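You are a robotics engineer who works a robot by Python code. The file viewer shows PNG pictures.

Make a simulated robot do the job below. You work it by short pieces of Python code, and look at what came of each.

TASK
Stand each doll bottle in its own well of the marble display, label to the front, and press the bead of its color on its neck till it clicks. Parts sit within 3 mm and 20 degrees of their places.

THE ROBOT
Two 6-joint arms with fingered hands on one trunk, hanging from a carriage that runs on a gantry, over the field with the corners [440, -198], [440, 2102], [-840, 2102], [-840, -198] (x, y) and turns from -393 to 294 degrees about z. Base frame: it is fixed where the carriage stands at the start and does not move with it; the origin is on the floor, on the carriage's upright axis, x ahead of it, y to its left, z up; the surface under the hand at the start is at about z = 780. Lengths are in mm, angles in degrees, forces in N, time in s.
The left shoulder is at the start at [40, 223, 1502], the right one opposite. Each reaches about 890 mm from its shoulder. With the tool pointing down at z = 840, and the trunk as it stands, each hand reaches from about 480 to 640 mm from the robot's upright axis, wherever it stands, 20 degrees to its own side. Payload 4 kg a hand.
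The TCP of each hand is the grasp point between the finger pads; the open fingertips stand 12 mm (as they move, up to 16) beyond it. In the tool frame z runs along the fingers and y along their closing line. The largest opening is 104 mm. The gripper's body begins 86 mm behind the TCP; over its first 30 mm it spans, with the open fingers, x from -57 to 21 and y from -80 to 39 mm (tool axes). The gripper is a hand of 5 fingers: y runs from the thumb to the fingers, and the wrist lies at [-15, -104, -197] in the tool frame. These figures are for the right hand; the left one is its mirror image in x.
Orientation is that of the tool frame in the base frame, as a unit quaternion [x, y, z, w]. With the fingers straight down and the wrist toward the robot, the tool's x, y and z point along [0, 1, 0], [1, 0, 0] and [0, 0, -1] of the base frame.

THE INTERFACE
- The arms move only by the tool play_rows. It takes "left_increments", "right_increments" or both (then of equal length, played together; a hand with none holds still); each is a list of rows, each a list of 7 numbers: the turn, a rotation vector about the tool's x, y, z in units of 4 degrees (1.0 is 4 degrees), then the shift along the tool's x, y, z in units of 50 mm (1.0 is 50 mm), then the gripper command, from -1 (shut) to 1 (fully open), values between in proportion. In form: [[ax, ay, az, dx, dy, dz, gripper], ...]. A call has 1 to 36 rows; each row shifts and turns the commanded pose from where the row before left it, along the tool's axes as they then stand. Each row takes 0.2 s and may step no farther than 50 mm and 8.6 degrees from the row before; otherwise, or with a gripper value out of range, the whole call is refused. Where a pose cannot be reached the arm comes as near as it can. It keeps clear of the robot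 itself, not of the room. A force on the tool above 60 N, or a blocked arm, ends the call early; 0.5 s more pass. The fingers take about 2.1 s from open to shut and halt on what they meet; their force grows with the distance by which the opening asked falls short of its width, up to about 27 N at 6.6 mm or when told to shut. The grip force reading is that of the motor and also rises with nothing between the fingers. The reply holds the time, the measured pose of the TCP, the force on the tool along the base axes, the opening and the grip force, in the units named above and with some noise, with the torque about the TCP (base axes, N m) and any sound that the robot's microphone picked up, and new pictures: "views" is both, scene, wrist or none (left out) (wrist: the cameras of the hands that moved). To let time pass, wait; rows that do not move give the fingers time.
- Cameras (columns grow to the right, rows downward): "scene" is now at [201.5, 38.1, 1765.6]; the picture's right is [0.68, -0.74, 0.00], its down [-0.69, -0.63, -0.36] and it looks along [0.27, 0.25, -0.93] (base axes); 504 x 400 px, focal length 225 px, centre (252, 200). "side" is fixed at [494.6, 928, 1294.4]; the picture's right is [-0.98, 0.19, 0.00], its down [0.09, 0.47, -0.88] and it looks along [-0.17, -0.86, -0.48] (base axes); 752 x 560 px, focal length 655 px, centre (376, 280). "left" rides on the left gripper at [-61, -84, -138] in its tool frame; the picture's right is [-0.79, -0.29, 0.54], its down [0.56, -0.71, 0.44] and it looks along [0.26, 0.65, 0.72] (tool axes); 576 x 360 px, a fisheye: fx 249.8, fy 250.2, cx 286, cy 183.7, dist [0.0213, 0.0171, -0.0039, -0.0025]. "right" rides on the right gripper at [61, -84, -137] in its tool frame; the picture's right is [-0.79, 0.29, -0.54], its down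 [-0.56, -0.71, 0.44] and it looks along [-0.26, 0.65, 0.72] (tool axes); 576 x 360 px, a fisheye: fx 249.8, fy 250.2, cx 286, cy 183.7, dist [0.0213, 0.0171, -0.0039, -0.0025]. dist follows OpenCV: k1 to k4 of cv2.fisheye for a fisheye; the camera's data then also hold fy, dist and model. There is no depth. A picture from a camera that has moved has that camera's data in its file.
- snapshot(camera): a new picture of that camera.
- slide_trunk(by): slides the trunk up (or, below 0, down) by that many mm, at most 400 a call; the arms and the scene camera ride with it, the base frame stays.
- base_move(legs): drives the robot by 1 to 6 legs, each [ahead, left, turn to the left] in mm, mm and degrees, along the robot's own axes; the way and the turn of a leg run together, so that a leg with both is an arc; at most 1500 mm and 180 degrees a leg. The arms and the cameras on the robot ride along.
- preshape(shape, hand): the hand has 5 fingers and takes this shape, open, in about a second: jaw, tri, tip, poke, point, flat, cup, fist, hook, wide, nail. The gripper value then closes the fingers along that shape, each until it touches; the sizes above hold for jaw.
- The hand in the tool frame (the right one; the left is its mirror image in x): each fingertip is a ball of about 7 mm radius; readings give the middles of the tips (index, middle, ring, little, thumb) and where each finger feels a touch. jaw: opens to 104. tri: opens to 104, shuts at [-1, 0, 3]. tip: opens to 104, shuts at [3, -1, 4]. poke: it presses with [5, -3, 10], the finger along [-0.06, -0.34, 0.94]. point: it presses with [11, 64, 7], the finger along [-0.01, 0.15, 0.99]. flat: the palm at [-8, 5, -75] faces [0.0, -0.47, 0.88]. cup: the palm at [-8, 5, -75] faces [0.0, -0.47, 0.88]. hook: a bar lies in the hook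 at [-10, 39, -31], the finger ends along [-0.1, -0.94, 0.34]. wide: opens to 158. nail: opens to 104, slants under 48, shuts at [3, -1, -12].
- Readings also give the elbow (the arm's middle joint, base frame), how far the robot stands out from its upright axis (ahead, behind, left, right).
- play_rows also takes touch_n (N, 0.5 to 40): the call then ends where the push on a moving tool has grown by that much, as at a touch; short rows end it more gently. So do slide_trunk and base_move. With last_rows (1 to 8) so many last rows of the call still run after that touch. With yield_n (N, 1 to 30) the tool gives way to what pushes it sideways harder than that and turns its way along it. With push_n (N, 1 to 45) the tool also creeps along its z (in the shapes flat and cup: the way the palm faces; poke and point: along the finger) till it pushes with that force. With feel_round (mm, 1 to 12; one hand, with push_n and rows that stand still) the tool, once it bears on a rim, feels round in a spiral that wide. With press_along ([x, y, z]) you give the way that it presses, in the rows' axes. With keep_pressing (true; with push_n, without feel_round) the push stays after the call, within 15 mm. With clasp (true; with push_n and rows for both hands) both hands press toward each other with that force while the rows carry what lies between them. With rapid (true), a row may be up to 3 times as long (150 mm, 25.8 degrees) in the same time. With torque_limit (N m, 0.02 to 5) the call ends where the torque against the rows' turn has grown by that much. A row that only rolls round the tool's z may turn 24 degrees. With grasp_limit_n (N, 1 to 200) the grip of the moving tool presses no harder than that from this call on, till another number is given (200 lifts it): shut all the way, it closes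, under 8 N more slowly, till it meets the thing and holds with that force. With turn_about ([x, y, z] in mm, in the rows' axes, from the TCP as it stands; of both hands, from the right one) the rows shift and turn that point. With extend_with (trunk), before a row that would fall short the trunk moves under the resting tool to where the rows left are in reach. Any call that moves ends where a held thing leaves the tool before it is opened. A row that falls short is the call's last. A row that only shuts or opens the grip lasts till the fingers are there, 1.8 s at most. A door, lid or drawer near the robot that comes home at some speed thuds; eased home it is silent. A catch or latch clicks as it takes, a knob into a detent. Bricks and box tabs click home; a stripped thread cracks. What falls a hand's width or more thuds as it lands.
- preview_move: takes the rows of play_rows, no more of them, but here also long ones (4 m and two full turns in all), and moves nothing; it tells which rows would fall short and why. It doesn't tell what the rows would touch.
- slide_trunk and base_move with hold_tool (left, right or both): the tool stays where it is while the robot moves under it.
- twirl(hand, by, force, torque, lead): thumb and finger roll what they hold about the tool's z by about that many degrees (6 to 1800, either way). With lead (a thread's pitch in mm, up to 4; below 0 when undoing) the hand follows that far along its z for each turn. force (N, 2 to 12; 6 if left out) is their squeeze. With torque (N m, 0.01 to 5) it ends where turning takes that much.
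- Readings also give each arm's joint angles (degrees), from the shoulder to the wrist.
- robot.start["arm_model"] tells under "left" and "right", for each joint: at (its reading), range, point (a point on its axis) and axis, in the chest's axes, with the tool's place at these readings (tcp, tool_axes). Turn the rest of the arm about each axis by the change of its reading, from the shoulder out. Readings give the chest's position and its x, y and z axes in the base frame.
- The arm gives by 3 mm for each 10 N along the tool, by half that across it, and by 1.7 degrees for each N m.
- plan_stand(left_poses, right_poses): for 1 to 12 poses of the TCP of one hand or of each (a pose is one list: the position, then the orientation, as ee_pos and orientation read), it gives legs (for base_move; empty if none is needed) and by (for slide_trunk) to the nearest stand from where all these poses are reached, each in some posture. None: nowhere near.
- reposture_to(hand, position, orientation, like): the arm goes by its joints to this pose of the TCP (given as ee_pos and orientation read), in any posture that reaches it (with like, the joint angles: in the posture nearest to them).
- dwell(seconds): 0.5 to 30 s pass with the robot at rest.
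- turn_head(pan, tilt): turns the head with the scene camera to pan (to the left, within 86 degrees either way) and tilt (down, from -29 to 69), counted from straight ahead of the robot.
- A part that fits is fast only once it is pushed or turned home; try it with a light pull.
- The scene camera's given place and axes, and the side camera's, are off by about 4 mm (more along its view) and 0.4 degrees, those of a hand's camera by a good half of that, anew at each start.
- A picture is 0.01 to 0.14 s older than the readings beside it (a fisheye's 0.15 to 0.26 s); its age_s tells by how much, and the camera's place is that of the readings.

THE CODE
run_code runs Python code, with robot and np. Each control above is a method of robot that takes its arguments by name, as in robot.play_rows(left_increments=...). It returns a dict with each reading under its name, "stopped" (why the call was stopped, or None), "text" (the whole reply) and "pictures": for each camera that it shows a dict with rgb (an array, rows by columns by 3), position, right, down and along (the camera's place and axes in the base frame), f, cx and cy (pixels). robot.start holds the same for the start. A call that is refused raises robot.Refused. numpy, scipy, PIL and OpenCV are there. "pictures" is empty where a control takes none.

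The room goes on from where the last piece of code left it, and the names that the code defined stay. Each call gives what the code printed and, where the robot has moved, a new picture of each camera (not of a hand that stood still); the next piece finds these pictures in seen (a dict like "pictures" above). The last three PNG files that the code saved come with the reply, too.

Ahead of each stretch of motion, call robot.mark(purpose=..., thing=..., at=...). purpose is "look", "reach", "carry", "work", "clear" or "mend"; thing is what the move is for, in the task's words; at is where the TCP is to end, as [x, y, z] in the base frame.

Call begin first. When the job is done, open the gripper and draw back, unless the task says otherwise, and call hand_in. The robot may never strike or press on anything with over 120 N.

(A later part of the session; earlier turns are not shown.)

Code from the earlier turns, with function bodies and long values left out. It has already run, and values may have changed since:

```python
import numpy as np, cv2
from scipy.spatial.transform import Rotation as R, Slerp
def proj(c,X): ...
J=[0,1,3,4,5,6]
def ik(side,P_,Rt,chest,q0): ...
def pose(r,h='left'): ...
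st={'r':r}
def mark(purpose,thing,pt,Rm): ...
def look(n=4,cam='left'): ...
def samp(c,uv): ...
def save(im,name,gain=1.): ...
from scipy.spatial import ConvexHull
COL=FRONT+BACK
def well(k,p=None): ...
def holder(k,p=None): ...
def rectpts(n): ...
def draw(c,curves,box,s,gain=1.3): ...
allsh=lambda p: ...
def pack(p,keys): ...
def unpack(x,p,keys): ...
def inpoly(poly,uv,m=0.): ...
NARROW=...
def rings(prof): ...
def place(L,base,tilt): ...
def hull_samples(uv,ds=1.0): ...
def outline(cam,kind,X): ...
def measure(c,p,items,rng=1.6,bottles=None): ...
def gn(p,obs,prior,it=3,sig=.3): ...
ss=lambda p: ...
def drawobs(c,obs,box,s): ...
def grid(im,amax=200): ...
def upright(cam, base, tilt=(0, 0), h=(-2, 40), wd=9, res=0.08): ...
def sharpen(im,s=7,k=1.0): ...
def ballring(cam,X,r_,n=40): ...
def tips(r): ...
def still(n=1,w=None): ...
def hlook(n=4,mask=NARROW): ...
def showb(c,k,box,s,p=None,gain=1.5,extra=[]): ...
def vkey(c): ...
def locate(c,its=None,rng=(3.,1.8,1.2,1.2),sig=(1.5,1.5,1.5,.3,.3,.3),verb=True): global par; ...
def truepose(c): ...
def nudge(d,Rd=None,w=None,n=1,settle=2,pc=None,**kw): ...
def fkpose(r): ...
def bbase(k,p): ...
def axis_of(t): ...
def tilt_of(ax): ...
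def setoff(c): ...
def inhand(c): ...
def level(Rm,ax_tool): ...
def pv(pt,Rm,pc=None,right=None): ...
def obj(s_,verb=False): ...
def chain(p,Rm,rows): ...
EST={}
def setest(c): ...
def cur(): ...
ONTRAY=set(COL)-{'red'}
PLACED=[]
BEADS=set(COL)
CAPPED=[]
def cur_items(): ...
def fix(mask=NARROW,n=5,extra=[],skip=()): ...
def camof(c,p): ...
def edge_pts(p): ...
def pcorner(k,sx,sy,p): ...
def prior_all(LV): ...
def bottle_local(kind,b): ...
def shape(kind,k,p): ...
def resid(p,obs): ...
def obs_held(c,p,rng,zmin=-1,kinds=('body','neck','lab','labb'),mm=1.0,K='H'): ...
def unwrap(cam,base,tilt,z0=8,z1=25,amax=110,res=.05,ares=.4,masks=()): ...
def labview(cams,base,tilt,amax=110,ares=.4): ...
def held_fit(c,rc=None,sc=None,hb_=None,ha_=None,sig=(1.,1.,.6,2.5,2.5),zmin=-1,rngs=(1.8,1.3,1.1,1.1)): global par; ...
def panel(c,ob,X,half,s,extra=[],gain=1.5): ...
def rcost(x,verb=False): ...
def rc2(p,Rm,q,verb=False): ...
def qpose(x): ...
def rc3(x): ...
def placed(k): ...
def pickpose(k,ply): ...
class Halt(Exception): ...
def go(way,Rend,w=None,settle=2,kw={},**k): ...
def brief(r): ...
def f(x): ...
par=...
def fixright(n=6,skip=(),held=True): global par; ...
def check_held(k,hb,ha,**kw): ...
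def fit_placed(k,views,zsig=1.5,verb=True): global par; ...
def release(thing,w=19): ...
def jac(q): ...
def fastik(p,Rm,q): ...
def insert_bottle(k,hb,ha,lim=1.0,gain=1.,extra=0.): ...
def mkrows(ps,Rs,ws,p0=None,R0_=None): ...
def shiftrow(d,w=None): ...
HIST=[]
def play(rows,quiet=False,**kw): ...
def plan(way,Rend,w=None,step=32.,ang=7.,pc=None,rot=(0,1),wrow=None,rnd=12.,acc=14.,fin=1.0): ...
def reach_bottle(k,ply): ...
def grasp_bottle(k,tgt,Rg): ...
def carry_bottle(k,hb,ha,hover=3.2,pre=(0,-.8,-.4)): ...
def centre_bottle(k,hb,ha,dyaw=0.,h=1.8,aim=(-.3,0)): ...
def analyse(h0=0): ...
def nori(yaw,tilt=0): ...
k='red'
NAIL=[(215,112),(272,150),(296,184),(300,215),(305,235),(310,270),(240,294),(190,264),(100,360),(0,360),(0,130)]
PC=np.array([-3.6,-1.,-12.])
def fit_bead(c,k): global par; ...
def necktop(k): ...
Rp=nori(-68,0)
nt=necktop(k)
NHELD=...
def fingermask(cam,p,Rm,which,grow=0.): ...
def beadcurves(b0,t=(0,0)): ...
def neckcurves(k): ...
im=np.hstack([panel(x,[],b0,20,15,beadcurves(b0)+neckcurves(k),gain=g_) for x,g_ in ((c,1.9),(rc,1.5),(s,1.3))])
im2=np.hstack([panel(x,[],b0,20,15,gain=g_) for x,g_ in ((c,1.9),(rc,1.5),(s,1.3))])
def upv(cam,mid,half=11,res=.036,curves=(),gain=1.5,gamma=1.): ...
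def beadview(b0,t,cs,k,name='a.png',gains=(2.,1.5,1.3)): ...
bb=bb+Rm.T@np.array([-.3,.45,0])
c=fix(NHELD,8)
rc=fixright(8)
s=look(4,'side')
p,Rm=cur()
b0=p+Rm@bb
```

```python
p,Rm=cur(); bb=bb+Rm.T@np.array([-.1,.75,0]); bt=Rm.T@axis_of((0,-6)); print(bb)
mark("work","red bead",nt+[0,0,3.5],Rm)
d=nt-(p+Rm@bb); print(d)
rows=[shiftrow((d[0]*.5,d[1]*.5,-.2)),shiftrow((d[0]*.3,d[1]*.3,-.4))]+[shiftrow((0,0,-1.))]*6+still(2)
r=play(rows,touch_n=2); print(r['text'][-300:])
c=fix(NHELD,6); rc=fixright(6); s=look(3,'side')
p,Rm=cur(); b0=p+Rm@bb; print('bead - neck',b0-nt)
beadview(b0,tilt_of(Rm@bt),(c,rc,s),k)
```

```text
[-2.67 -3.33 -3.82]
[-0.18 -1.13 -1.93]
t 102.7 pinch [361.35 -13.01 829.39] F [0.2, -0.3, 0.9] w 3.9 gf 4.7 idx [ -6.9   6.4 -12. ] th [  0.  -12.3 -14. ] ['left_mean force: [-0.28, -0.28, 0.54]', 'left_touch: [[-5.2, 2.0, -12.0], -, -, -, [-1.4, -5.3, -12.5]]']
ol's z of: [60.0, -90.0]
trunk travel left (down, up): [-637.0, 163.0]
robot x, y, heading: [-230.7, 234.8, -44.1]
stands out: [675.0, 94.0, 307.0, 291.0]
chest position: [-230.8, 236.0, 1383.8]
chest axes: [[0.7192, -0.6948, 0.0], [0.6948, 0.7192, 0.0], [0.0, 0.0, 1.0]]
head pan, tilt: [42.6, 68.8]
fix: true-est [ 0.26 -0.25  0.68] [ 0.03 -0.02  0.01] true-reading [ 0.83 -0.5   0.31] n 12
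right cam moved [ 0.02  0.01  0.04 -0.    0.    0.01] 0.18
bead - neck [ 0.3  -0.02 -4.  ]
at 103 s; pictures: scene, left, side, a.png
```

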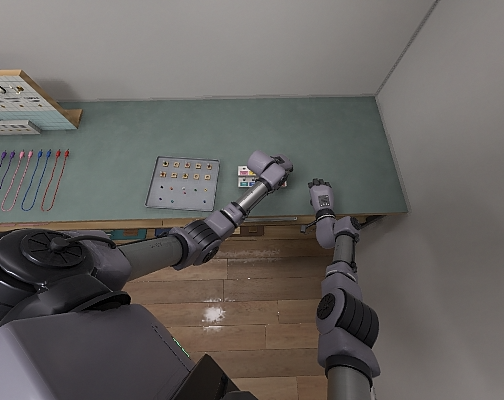

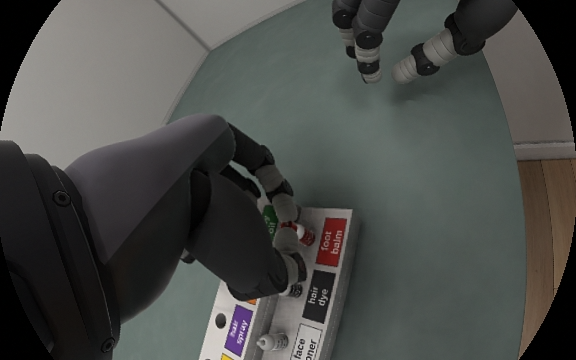

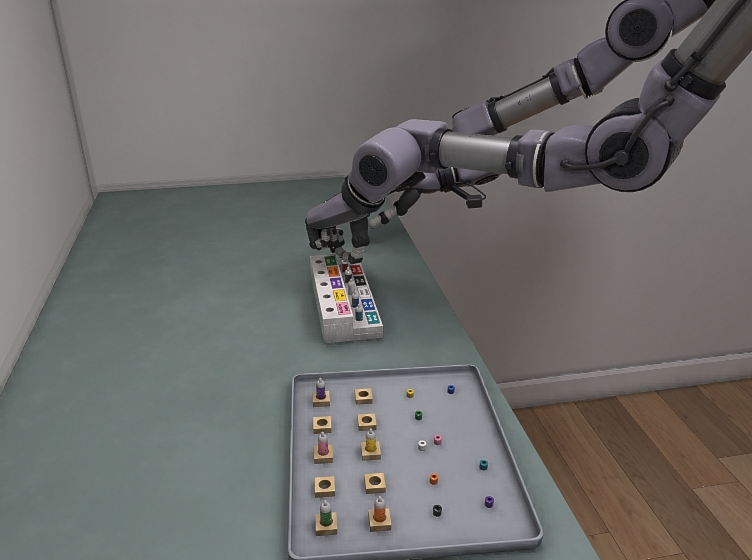

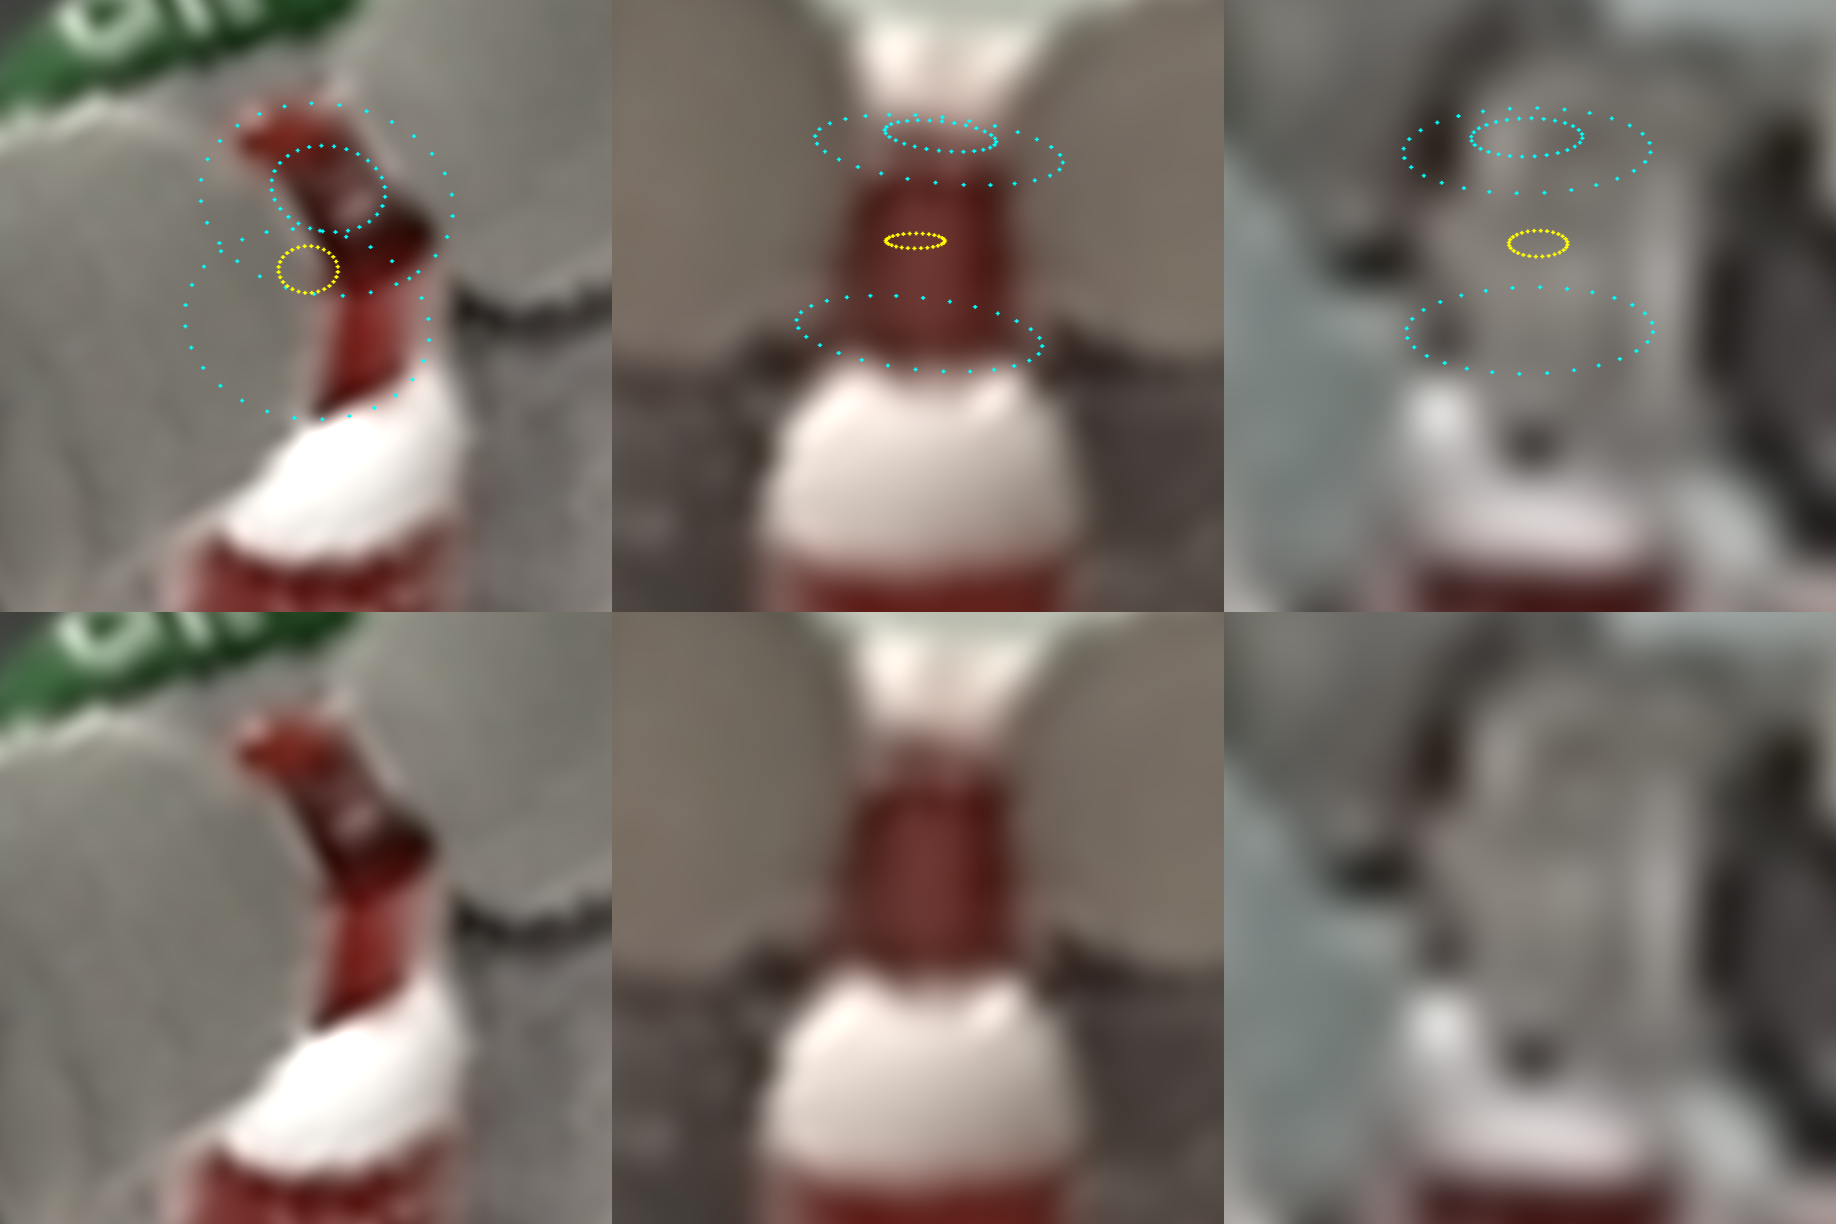

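```python
r=play(still(5,0),push_n=8,grasp_limit_n=10); print(r['text'])
c=fix(NHELD,6); rc=fixright(6); s=look(3,'side')
p,Rm=cur(); b0=p+Rm@bb; print('bead - neck',b0-nt)
beadview(b0,(0,0),(c,rc,s),k)
```

```text
t 103.9 pinch [361.85 -14.79 826.59] F [-2.0, 0.5, 8.6] w 5.3 gf 9.9 idx [ -6.1   5.6 -13.1] th [ -0.1 -10.2 -13.4] ['left_mean force: [-0.79, 0.66, 6.04]', 'left_touch: [[-4.2, 2.2, -9.4], -, -, -, [-2.1, -6.2, -8.0]]', 'heard: snap']
clock: 103.9
left_ee_pos: [365.4, -13.5, 814.6]
left_orientation: [0.95, 0.314, 0.002, 0.003]
left_contact_force: [-2.0, 0.5, 8.6]
left_mean force: [-0.79, 0.66, 6.04]
left_torque: [0.02, 0.04, 0.03]
left_grip_width: 5.3
left_grasp_force: 9.9
left_shape: nail
left_fingertips: [[-6.1, 5.6, -13.1], [10.5, -2.2, -57.8], [27.0, -5.2, -64.4], [42.6, -7.1, -71.6], [-0.1, -10.2, -13.4]]
left_touch: [[-4.2, 2.2, -9.4], -, -, -, [-2.1, -6.2, -8.0]]
left_joint angles: [21.4, -2.0, 0.0, 63.9, 5.1, -48.4, -11.5]
left_elbow: [54.5, 250.8, 1073.4]
right_ee_pos: [298.7, -127.7, 840.1]
right_orientation: [0.624, 0.703, 0.189, 0.286]
right_contact_force: [0.8, 0.1, -0.4]
right_mean force: [0.04, 0.23, 0.05]
right_torque: [-0.01, 0.0, 0.04]
right_grip_width: 8.8
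right_grasp_force: 0.1
right_shape: jaw
right_fingertips: [[5.1, 10.7, 4.6], [-10.8, 10.8, 3.6], [-28.0, 11.1, -0.5], [-46.4, 12.6, -12.2], [0.2, -11.8, 3.2]]
right_joint angles: [42.1, -14.3, 0.0, 16.7, 102.3, -31.3, -135.5]
right_elbow: [-119.1, -62.3, 1155.5]
left joints allow a turn about the tool's z of: [60.0, -90.0]
trunk travel left (down, up): [-637.0, 163.0]
robot x, y, heading: [-230.7, 234.8, -44.1]
stands out: [675.0, 94.0, 307.0, 290.0]
chest position: [-230.6, 236.0, 1383.8]
chest axes: [[0.7192, -0.6948, 0.0003], [0.6948, 0.7192, 0.0002], [-0.0003, 0.0001, 1.0]]
head pan, tilt: [42.6, 68.8]
heard: snap
fix: true-est [1.05 0.24 0.76] [-0.11 -0.03  0.06] true-reading [1.25 0.44 0.76] n 11
right cam moved [ 0.05 -0.1   0.17 -0.   -0.01 -0.01] 0.18
bead - neck [ 1.21 -0.88 -6.36]
at 104 s; pictures: scene, side, a.png
```

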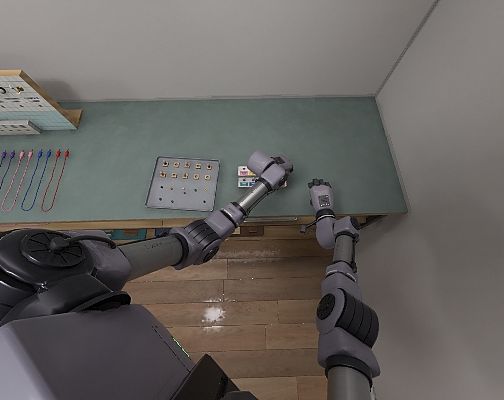

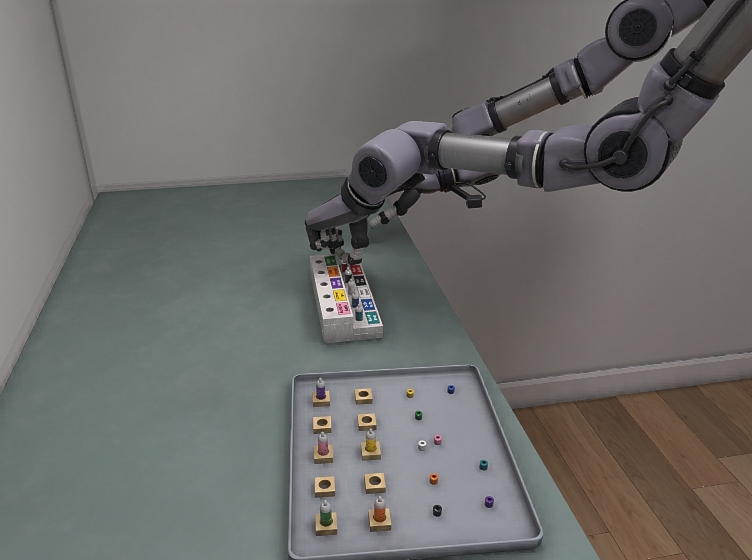

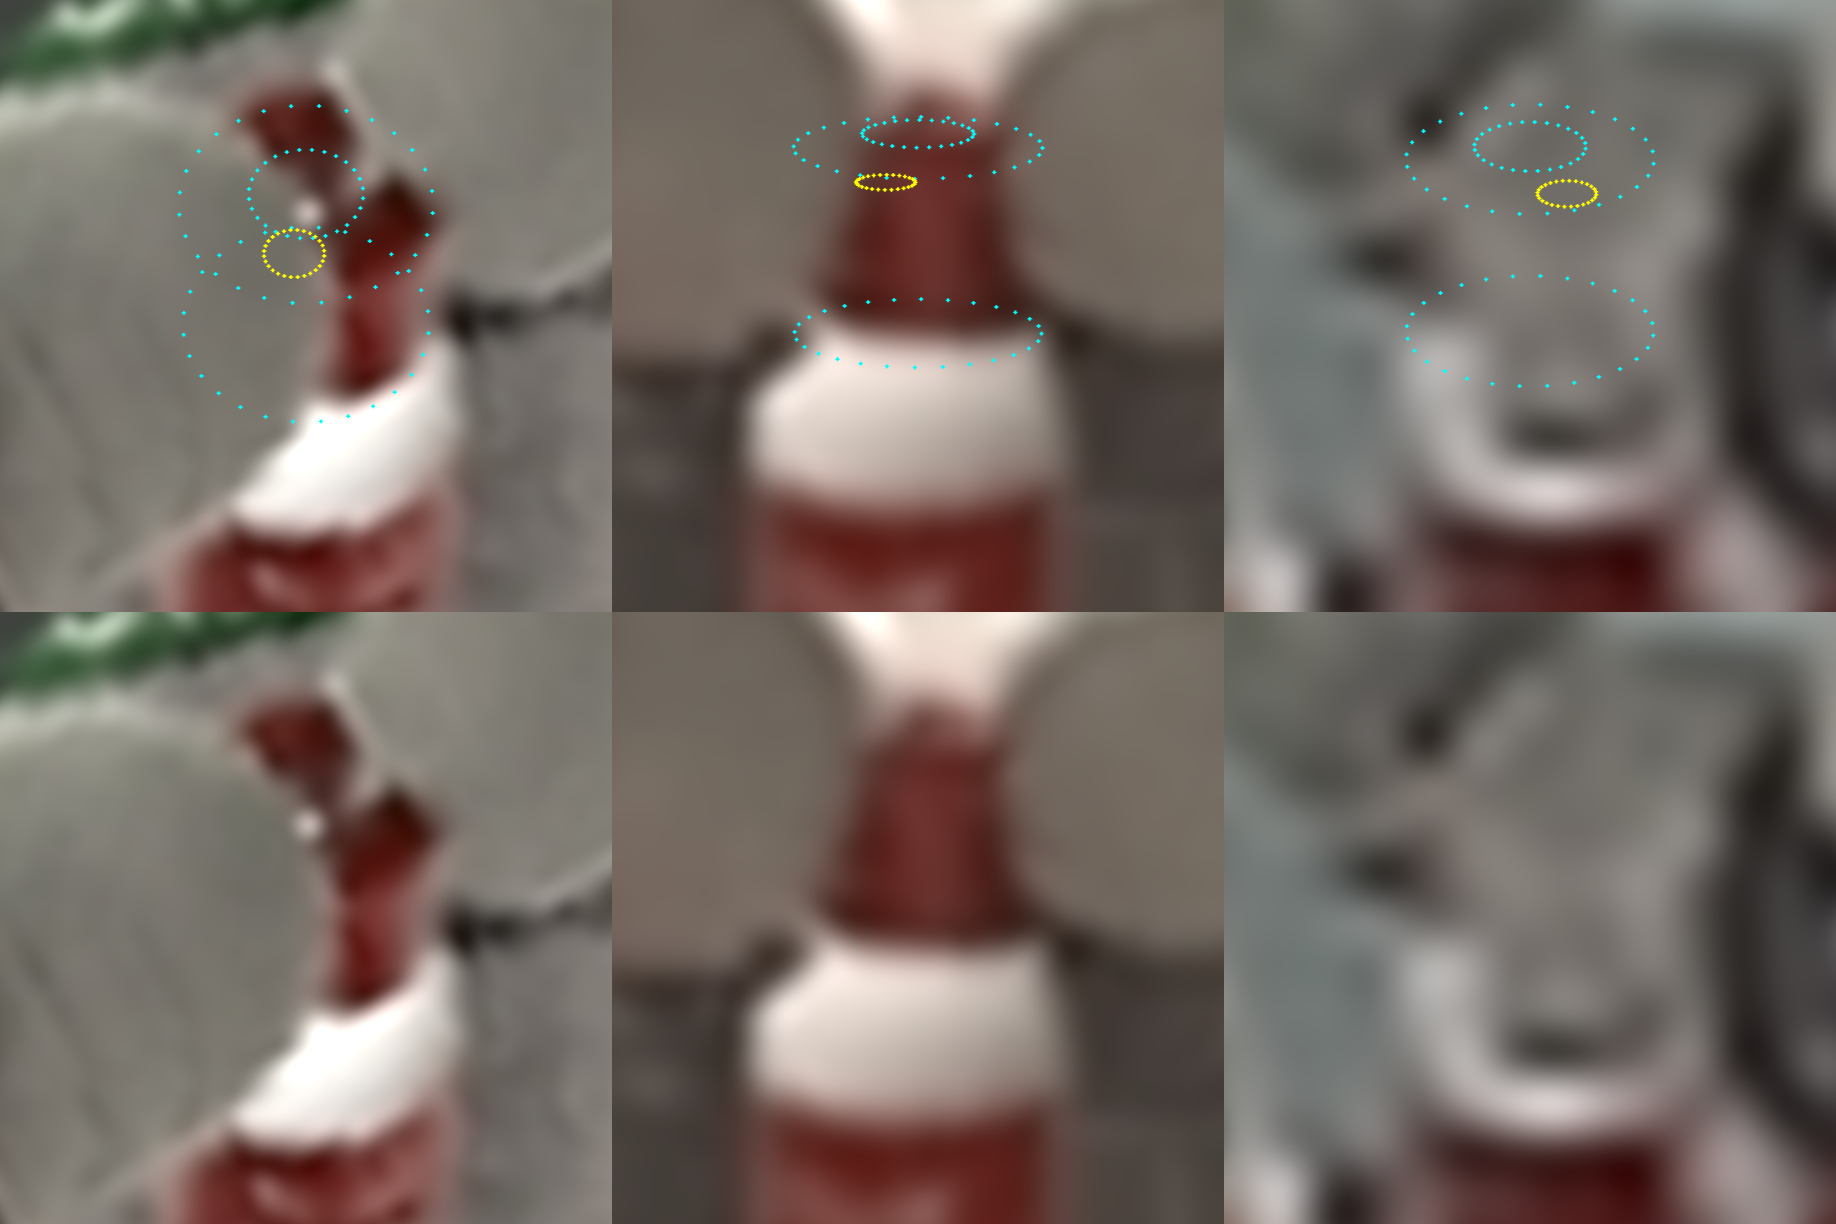

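```python
mark("work","red bead",nt+[0,0,5],Rm)
r=play([shiftrow((-.5,.4,2.5)),shiftrow((-.2,.2,2.))]+still(3))
c=fix(NHELD,4); rc=fixright(4); s=look(2,'side')
p,Rm=cur(); b0=p+Rm@bb; print('bead - neck',b0-nt)
beadview(b0,(0,0),(c,rc,s),k)
```

```text
t 105.0 pinch [360.38 -13.61 828.29] F [0.0, -0.3, 0.5] w 3.7 gf 10.2 idx [ -6.1   5.6 -13.1] th [ -0.1 -10.2 -13.4] ['left_mean force: [0.31, -0.85, 0.83]', 'left_touch: [[-4.1, 1.9, -9.7], -, -, -, [-1.9, -6.5, -9.7]]']
fix: true-est [ 1.53  0.79 -3.56] [-0.    0.17 -0.07] true-reading [3.58 0.64 0.  ] n 10
right cam moved [-0.04 -0.15 -0.03  0.   -0.    0.01] 0.18
bead - neck [ 2.05  0.52 -5.4 ]
at 105 s; pictures: scene, side, a.png
```

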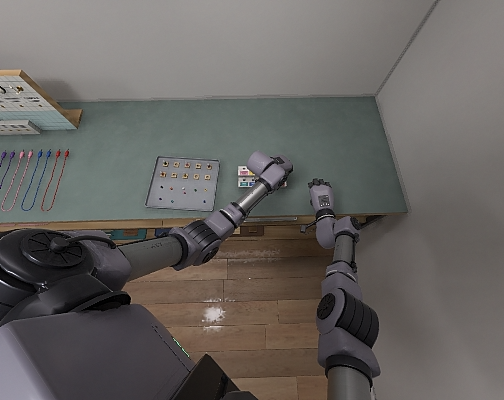

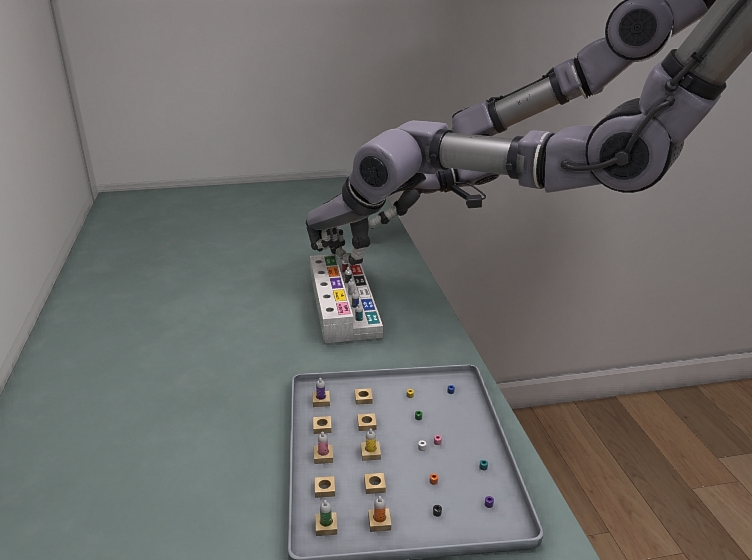

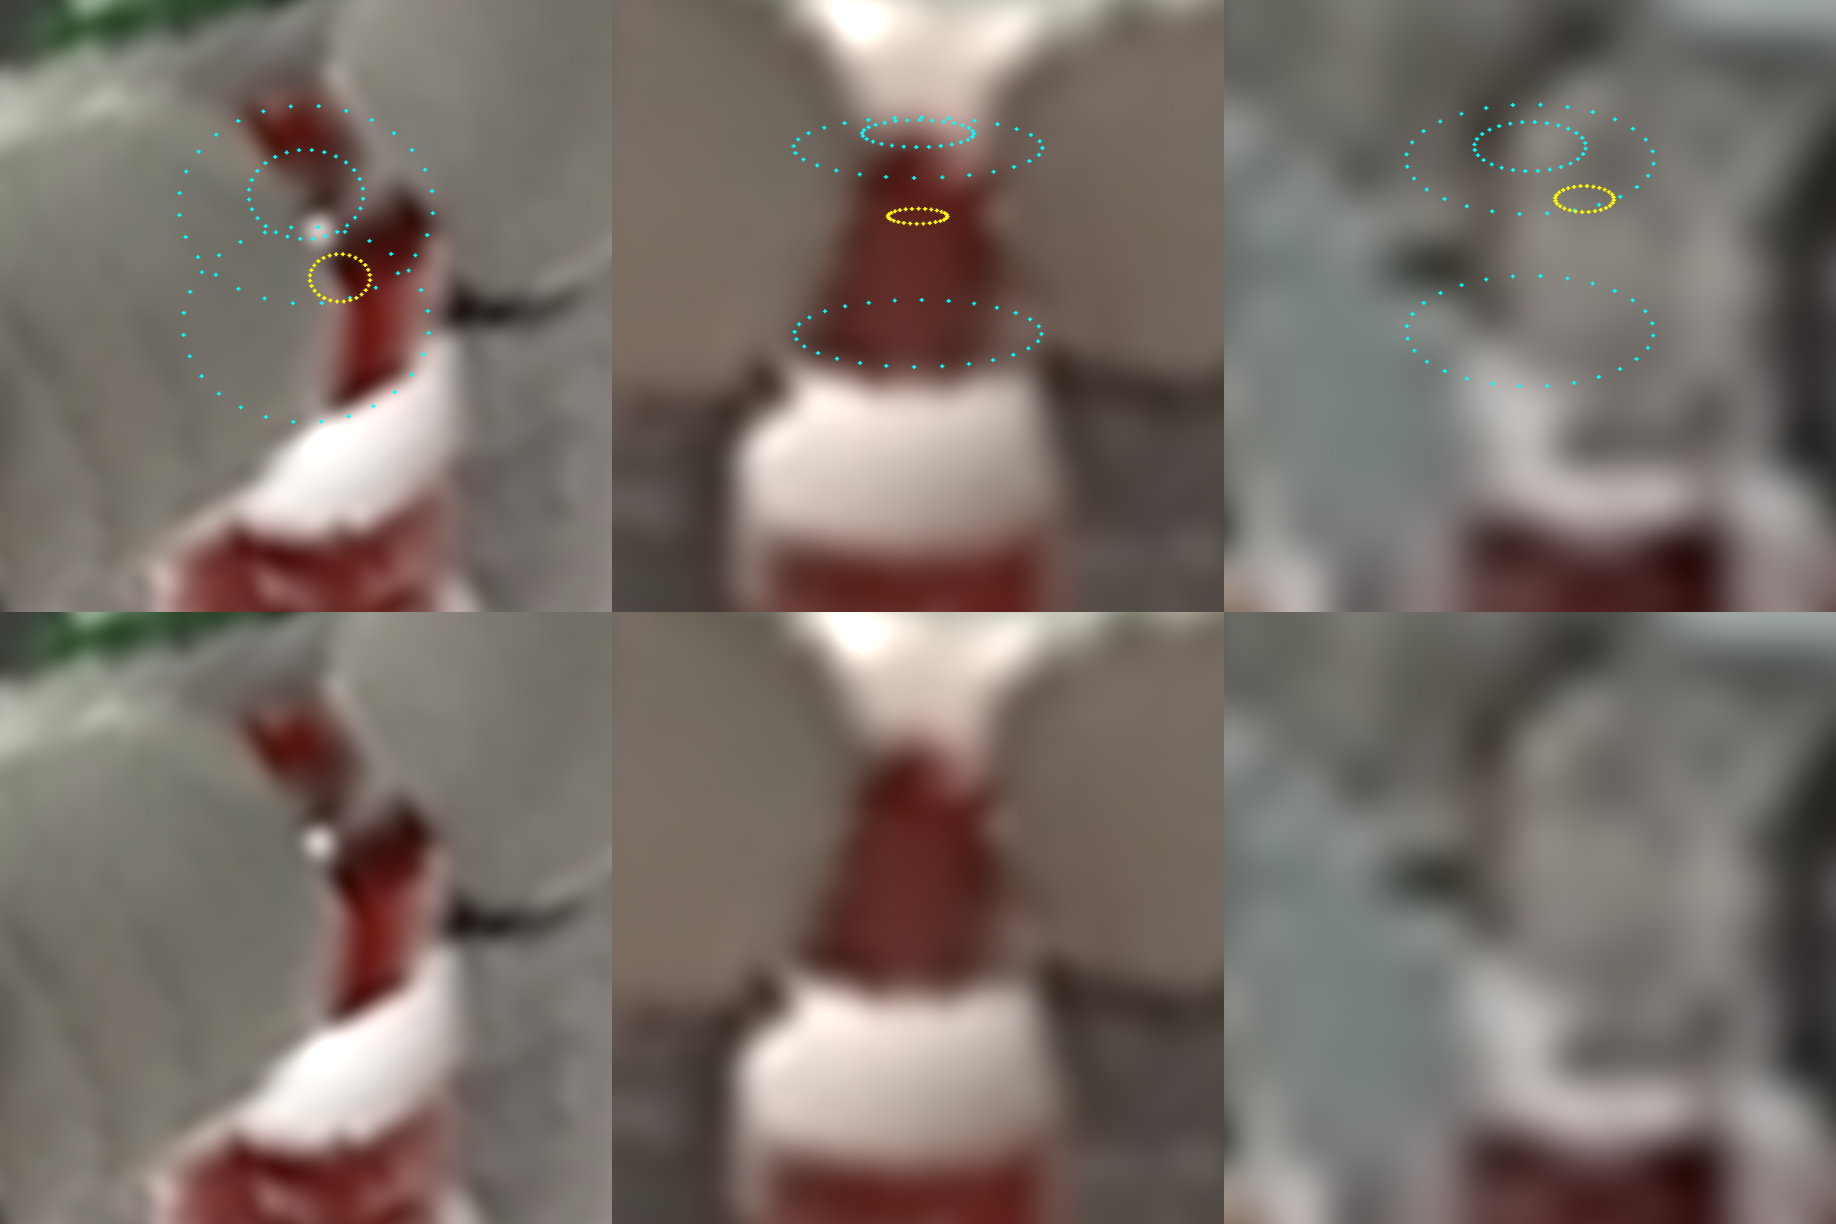

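```python
EST['p']=pose(st['r'])[0]+[.7,0,0]; EST['R']=pose(st['r'])[1]
rc_a=rc
r=play([shiftrow((0,0,1.2)),shiftrow((0,0,1.))]+still(3))
c=fix(NHELD,4); rc=fixright(4)
mid=well(k)+[0,0,17]
save(np.hstack([upv(camof(x,par),mid,half=17,res=.055,curves=[shape('lab',k,par)],gain=1.6) for x in (rc_a,rc)]),'a.png')
p,Rm=cur(); print('bead - neck',p+Rm@bb-nt)
```

```text
t 106.1 pinch [359.88 -11.81 829.59] F [0.0, -1.4, -0.4] w 3.7 gf 9.6 idx [ -6.7   6.2 -12. ] th [  0.4 -10.8 -13. ] ['left_mean force: [0.34, -0.96, -0.02]', 'left_touch: [[-4.5, 1.9, -9.9], -, -, -, [-1.2, -6.0, -11.8]]']
fix: true-est [-0.08  0.95 -0.52] [ 0.03 -0.07 -0.11] true-reading [ 1.12 -0.85  0.38] n 10
right cam moved [-0.09  0.12 -0.07 -0.    0.01  0.01] 0.19
bead - neck [-0.92  0.83 -3.72]
at 106 s; pictures: scene, side, a.png
```

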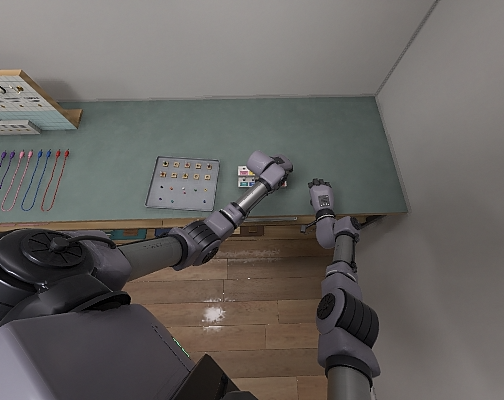

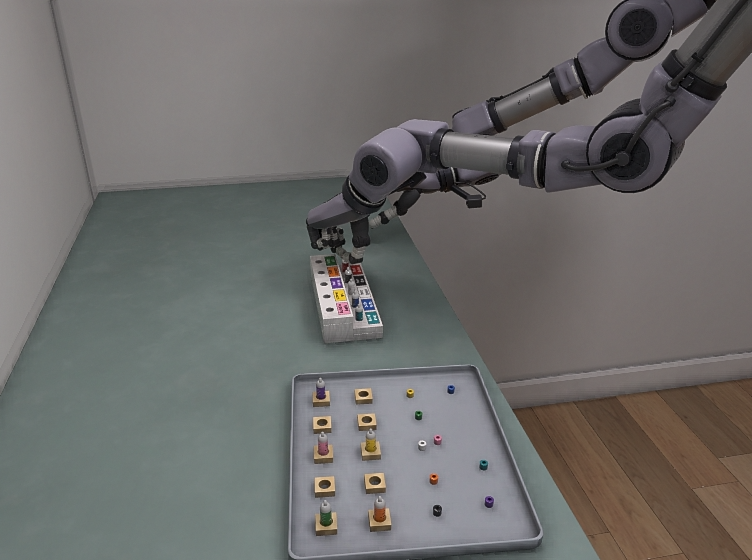

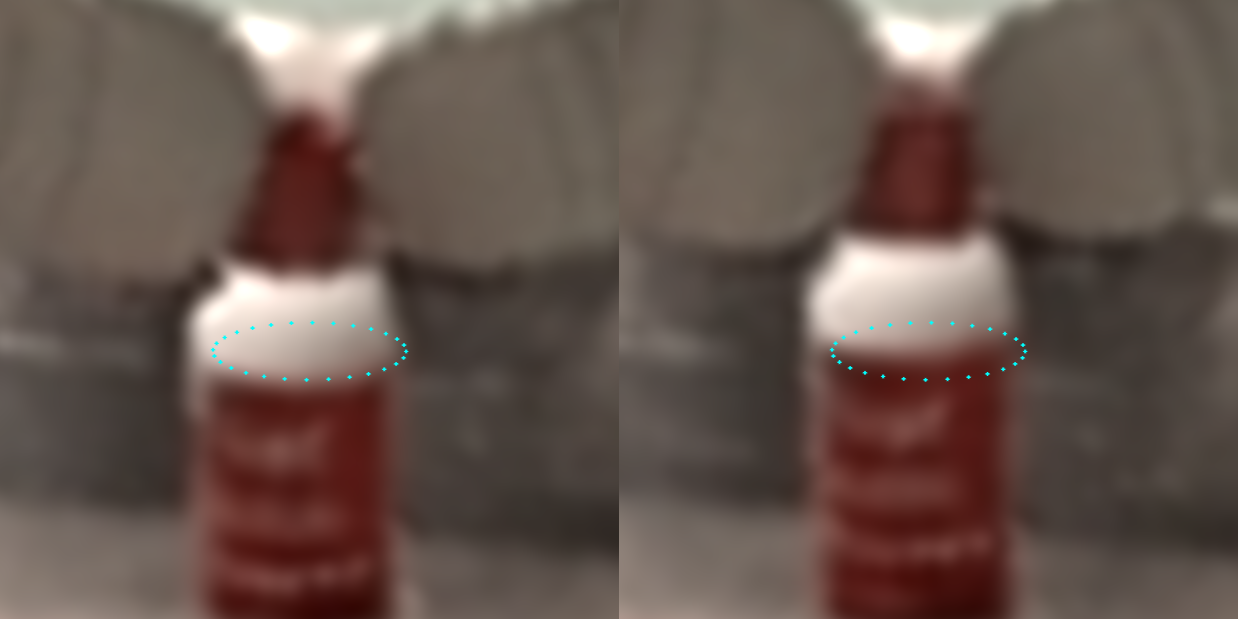

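```python
def handcaps(w=19,shape_='nail'):
    o=(w-4.6)/2
    if shape_=='nail':
        ch_=[[((0,-11-o,-13),7.6),((-1,-31-o,-22),10),((-1,-40-o*.6,-54),13)],[((-7,6.4+o,-11),6.8),((-8,20+o,-16),8.5),((-9,30+o*.6,-40),9.5),((-9,25,-80),11)]]
    else: ch_=[[((0,-10-o,2.7),8.2),((0,-20-o,-15),10),((0,-32-o*.6,-47),13)],[((-6.3,8.5+o,4.3),7.2),((-7,16+o,-7),8.5),((-9,24+o*.6,-31),9.5)]]
    ch_+=[[((10,25,-75),10),((10,36,-28),9.5),((10,8,-29),8.5),((10,-3,-46),7)],[((30,20,-78),10),((29,29,-32),9.5),((27,2,-34),8.5)],[((48,12,-82),10),((47,20,-42),9.5),((44,-3,-37),8.5)]]
    pts=[]
    for l in ch_:
        for (a_,ra),(b_,rb) in zip(l[:-1],l[1:]):
            for t in np.linspace(0,1,6): pts.append(np.r_[np.array(a_)*(1-t)+np.array(b_)*t,ra*(1-t)+rb*t])
    return np.array(pts)
def obstacles(skip=()):
    ob=[]
    for k in list(ONTRAY)+PLACED:
        if ('bottle',k) in skip: continue
        b_=bbase(k,par)[0]; ob.append((k,b_[:2],5.4,b_[2]+29)); ob.append((k+' top',b_[:2],4.6 if k in CAPPED else 1.8,b_[2]+(37.5 if k in CAPPED else 35)))
    for k in BEADS:
        if ('bead',k) not in skip: ob.append((k+' bead',par['b_'+k],4.6,790.7))
    for k in COL: ob.append((k+' holder',holder(k)[:2],14,790.3))
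    return ob
def clearance(pt,Rm,w=19,skip=(),shape_='nail',pc=None):
    H_=handcaps(w,shape_); X=pt-Rm@(PC if pc is None else pc)+H_[:,:3]@Rm.T; best=(1e9,None)
    for n_,xy,r_,top in obstacles(skip):
        dh=np.linalg.norm(X[:,:2]-xy,axis=1)-r_; dz=X[:,2]-top
        d=np.where((dh>0)&(dz>0),np.hypot(dh,dz),np.maximum(dh,dz))-H_[:,3]
        if d.min()<best[0]: best=(round(d.min(),1),n_)
    return best
def qat(pt,Rm,pc=None):
    Ca=np.array(st['r']['chest axes']).T; ch_=np.array(st['r']['chest position'])
    q,e=ik('left',Ca.T@(pt-Rm@(PC if pc is None else pc)-ch_),Ca.T@Rm,np.zeros(3),[-25,45,0,90,80,-35,-60]); return np.round(q[J]),round(e,1)
CAPPED.append('red')
for k in ('black','white','blue','teal'):
    pt=np.r_[par['b_'+k],790.3]
    for y in (-50,-60,-70,-80,-90,-105,-120,-135):
        print(k,y,clearance(pt,nori(y),skip=[('bead',k)]),*qat(pt,nori(y)))
```

```text
black -50 (np.float64(2.3), 'orange') [-39.  49.  85.  40. -11.  14.] 0.0
black -60 (np.float64(-0.9), 'orange') [-39.  54.  85.  75. -12. -23.] 0.0
black -70 (np.float64(0.8), 'orange top') [-36.  58.  81. 105. -19. -57.] 0.0
black -80 (np.float64(-6.5), 'orange top') [-32.  58.  76. 115. -29. -75.] 0.0
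black -90 (np.float64(-4.1), 'orange top') [-27.  57.  71. 116. -39. -86.] 0.0
black -105 (np.float64(-2.3), 'orange') [-19.  55.  64. 111. -54. -98.] 0.0
black -120 (np.float64(2.9), 'orange') [ -11.   52.   57.  103.  -68. -109.] 0.0
black -135 (np.float64(6.1), 'orange bead') [  -2.   50.   50.   93.  -80. -121.] 0.0
white -50 (np.float64(3.9), 'yellow') [-31.  39.  91.  24. -24.  21.] 0.0
white -60 (np.float64(-0.5), 'yellow') [-31.  42.  91.  42. -23.  -1.] 0.0
white -70 (np.float64(-0.3), 'yellow') [-30.  46.  91.  61. -25. -23.] 0.0
white -80 (np.float64(-5.1), 'yellow top') [-27.  48.  88.  77. -30. -44.] 0.0
white -90 (np.float64(-5.3), 'yellow top') [-24.  50.  84.  88. -37. -61.] 0.0
white -105 (np.float64(-2.5), 'yellow') [-18.  49.  78.  94. -50. -79.] 0.0
white -120 (np.float64(0.9), 'yellow') [-11.  47.  72.  92. -64. -93.] 0.0
white -135 (np.float64(7.8), 'green bead') [  -3.   45.   66.   86.  -76. -106.] 0.0
blue -50 (np.float64(10.0), 'yellow bead') [-28.  22. 100.   8. -36.  21.] 0.0
blue -60 (np.float64(10.5), 'yellow bead') [-28.  26. 100.  20. -35.   6.] 0.0
blue -70 (np.float64(10.6), 'yellow bead') [-27.  29. 100.  34. -35. -10.] 0.0
blue -80 (np.float64(6.8), 'pink bead') [-26.  33. 100.  46. -37. -25.] 0.0
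blue -90 (np.float64(2.4), 'pink bead') [-24.  36.  98.  58. -41. -40.] 0.0
blue -105 (np.float64(0.2), 'pink bead') [-20.  38.  95.  70. -50. -60.] 0.0
blue -120 (np.float64(3.6), 'pink bead') [-15.  38.  90.  75. -61. -76.] 0.0
blue -135 (np.float64(11.3), 'pink bead') [ -9.  36.  85.  75. -73. -89.] 0.0
teal -50 (np.float64(12.6), 'orange bead') [-44.  40.  94.   9. -15.  38.] 0.0
teal -60 (np.float64(13.2), 'orange bead') [-44.  44.  96.  31. -13.  12.] 0.0
teal -70 (np.float64(16.2), 'orange bead') [-44.  49.  97.  57. -14. -16.] 0.0
teal -80 (np.float64(16.4), 'purple bead') [-42.  53.  95.  83. -18. -45.] 0.0
teal -90 (np.float64(10.8), 'purple bead') [-39.  56.  92.  99. -25. -66.] 0.0
teal -105 (np.float64(4.7), 'purple bead') [-34.  56.  87. 105. -39. -84.] 0.0
teal -120 (np.float64(4.1), 'purple bead') [-27.  54.  82. 102. -53. -95.] 0.0
teal -135 (np.float64(9.4), 'purple bead') [ -21.   51.   79.   96.  -66. -105.] 0.0
at 106 s; pictures: none, as the robot has not moved
```

```python
BB=np.array([-2.67,-3.33,-3.82]); PC=np.array([-3.4,-1.6,-12.])
def reach_bead(k,yaw):
    p,Rm=cur(); pc0=p+Rm@PC; tgt=np.r_[par['b_'+k],par['floor'][0]]; Rg=nori(yaw)
    mark("reach",k+" bead",tgt+[0,0,7.6],Rg); top=max(pc0[2]+26,858)
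    far=tgt[1]>360 or tgt[0]>320
    way=[np.r_[pc0[:2],top],np.r_[tgt[:2],846 if far and ONTRAY else 825],tgt+[0,0,16]]
    r=go(way,Rg,w=19,wrow=3,rot=(.1,.8),rnd=12,step=45,fin=1.,settle=3)
    c=fix(NAIL,6); fit_bead(c,k); tgt=np.r_[par['b_'+k],par['floor'][0]]
    print('pinch - bead',cur()[0]+cur()[1]@PC-tgt)
    save(draw(camof(c,par),[shape('bead',k,par)],np.array((255,180,325,275)),7,1.8),'c.png')
    return tgt,Rg
def fix(mask=NARROW,n=5,extra=[],skip=(),loose=False):
    c=hlook(n,mask); c['hmask']=[mask]; c['mask']=[mask]+extra; p,Rm=pose(c['state']); c['pose']=(p,Rm); c['est']=cur()
    p0=EST['p'] if np.linalg.norm(EST['p']-p)<1.2 else p+(EST['p']-p)*1.2/np.linalg.norm(EST['p']-p)*.5
    c['items']=[i for i in cur_items() if i not in skip]; res=[]
    for pi in (p0,EST['p']):
        par[vkey(c)]=np.r_[pi-p,0,0,0]; ob=locate(c,c['items'],verb=False); rr=np.concatenate(resid(par,ob))
        res.append((np.sum(np.exp(-(rr/.35)**2)),par[vkey(c)].copy(),ob,np.median(np.abs(rr))*1.48))
        if np.linalg.norm(pi-EST['p'])<.01: break
    b_=max(res,key=lambda x:x[0]); par[vkey(c)]=b_[1]; c['obs']=b_[2]
    pt,Rt=truepose(c); print('fix: true-est',pt-EST['p'],R.from_matrix(Rt@EST['R'].T).as_rotvec(degrees=True),'true-reading',pt-p,'n',len(c['obs']),'res',round(b_[3],2))
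    setest(c); return c
p,Rm=cur(); mark("clear","red bead",p+Rm@PC+[0,0,26],Rm)
r=play([shiftrow((.4,-.4,-.9)),shiftrow((.1,-.1,-.6))]+still(1,14.5))
k='black'; tgt,Rg=reach_bead(k,-133)
rc=fixright(5); rc['hmask']=[]
save(upv(camof(rc,par),well('red')+[0,0,15],half=20,res=.06,curves=[shape('lab','red',par)]+beadcurves(necktop('red')-[0,0,5]),gain=1.3),'a.png')
```

```text
t 108.0 pinch [360.98 -11.51 829.09] F [0.3, 0.6, -0.3] w 14.5 gf 0.0 idx [ -7.3  13.8 -11.9] th [ -0.5 -16.6 -12.8] []
t 113.1 pinch [343.82 490.33 799.09] F [0.5, -0.1, 0.2] w 18.0 gf 0.0 idx [ -6.6  16.2 -12.4] th [  0.2 -17.  -13. ] ['left_mean force: [0.01, 0.05, -0.37]']
   rows 25 reading-est [-2.04  1.47  0.36]
fix: true-est [-2.79  0.97  0.03] [ 0.02 -0.21  0.16] true-reading [-0.75 -0.5  -0.33] n 16 res 0.15
bead black [345.91 488.86] moved [0. 0.]
pinch - bead [-2.84  0.96 16.02]
right cam moved [-0.03  0.13 -0.06  0.    0.   -0.  ] 0.2
at 113 s; pictures: scene, left, side, c.png, a.png
```

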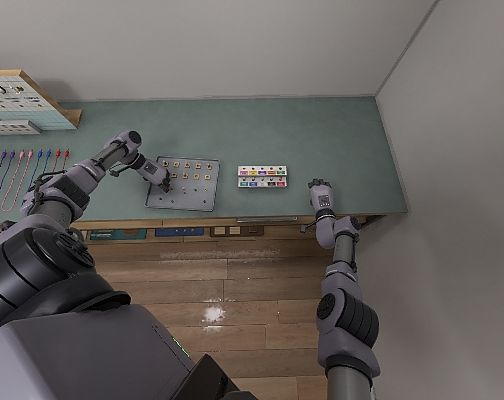

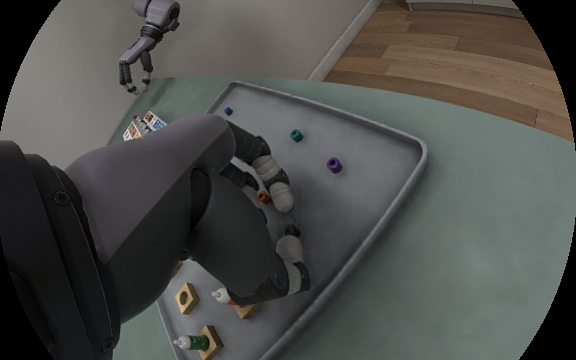

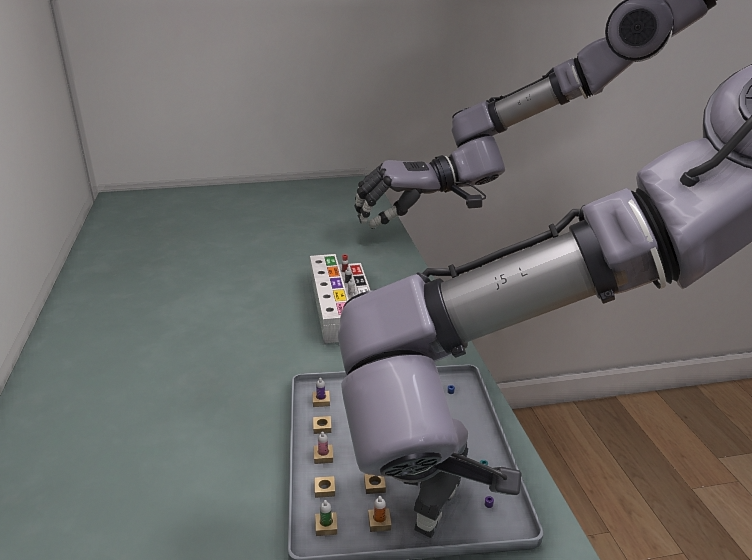

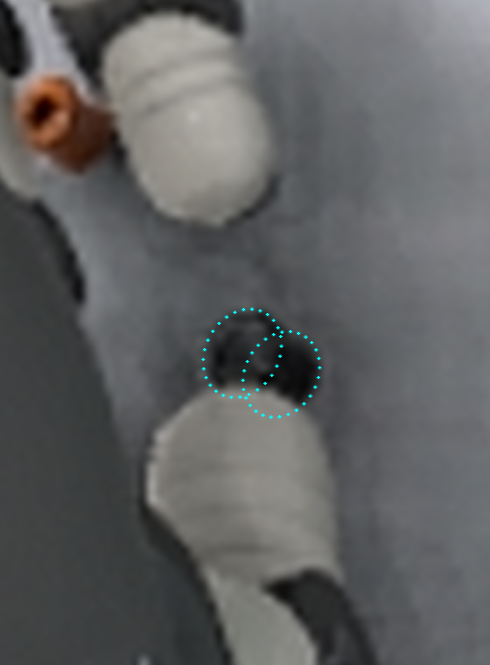

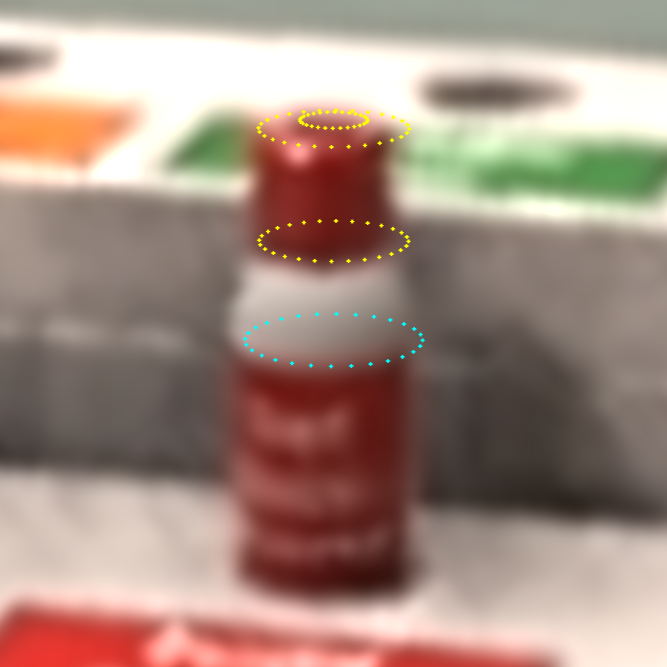

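View /tmp/c.png

```text
The path /tmp/c.png does not exist. Please provide a valid path.
```

```python
import os; print(os.getcwd())
c=fix(NAIL,6)
print(cur()[0]+cur()[1]@PC-tgt)
save(draw(camof(c,par),[shape('bead',k,par)],np.array((235,150,345,275)),6,1.8),'c.png')
print(clearance(tgt+[0,0,7.6],Rg,19,skip=[('bead','black')]))
for h in HIST[-16:]:
    print(len(h['rows']),np.round(h['end'][0]+h['end'][1]@PC,1),h['r']['stopped'],h['r'].get('force'))
print(st['r'].keys())
```

```text
/workdir/runs/start0
fix: true-est [-0.   -0.01 -0.01] [-0. -0. -0.] true-reading [-0.75 -0.51 -0.34] n 16 res 0.15
[-2.84  0.95 16.01]
(np.float64(6.1), 'orange bead')
1 [360.2 141.5 827.8] None None
5 [348.2 186.5 879.8] None None
15 [267.6 387.4 807.1] None None
5 [268.3 386.9 795. ] None None
4 [267.2 387.1 791.6] None None
3 [267.4 387.2 791.2] None None
3 [267.6 387.6 790.6] None None
4 [267.6 387.6 810.6] None None
19 [362.2 -10.3 840. ] None None
6 [360.5 -10.6 837.4] None None
10 [360.4 -11.6 830.8] None None
5 [361.9 -14.  826.6] None None
5 [361.2 -13.4 831.1] None None
5 [361.2 -13.4 833.3] None None
3 [361.7 -13.9 831.8] None None
25 [346.3 487.5 802.1] None None
dict_keys(['stopped', 'text', 'clock', 'left_ee_pos', 'left_orientation', 'left_contact_force', 'left_mean force', 'left_torque', 'left_grip_width', 'left_grasp_force', 'left_shape', 'left_fingertips', 'left_joint angles', 'left_elbow', 'right_ee_pos', 'right_orientation', 'right_contact_force', 'right_mean force', 'right_torque', 'right_grip_width', 'right_grasp_force', 'right_shape', 'right_fingertips', 'right_joint angles', 'right_elbow', "left joints allow a turn about the tool's z of", 'trunk travel left (down, up)', 'robot x, y, heading', 'stands out', 'chest position', 'chest axes', 'head pan, tilt', 'pictures'])
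at 113 s; pictures: c.png
```

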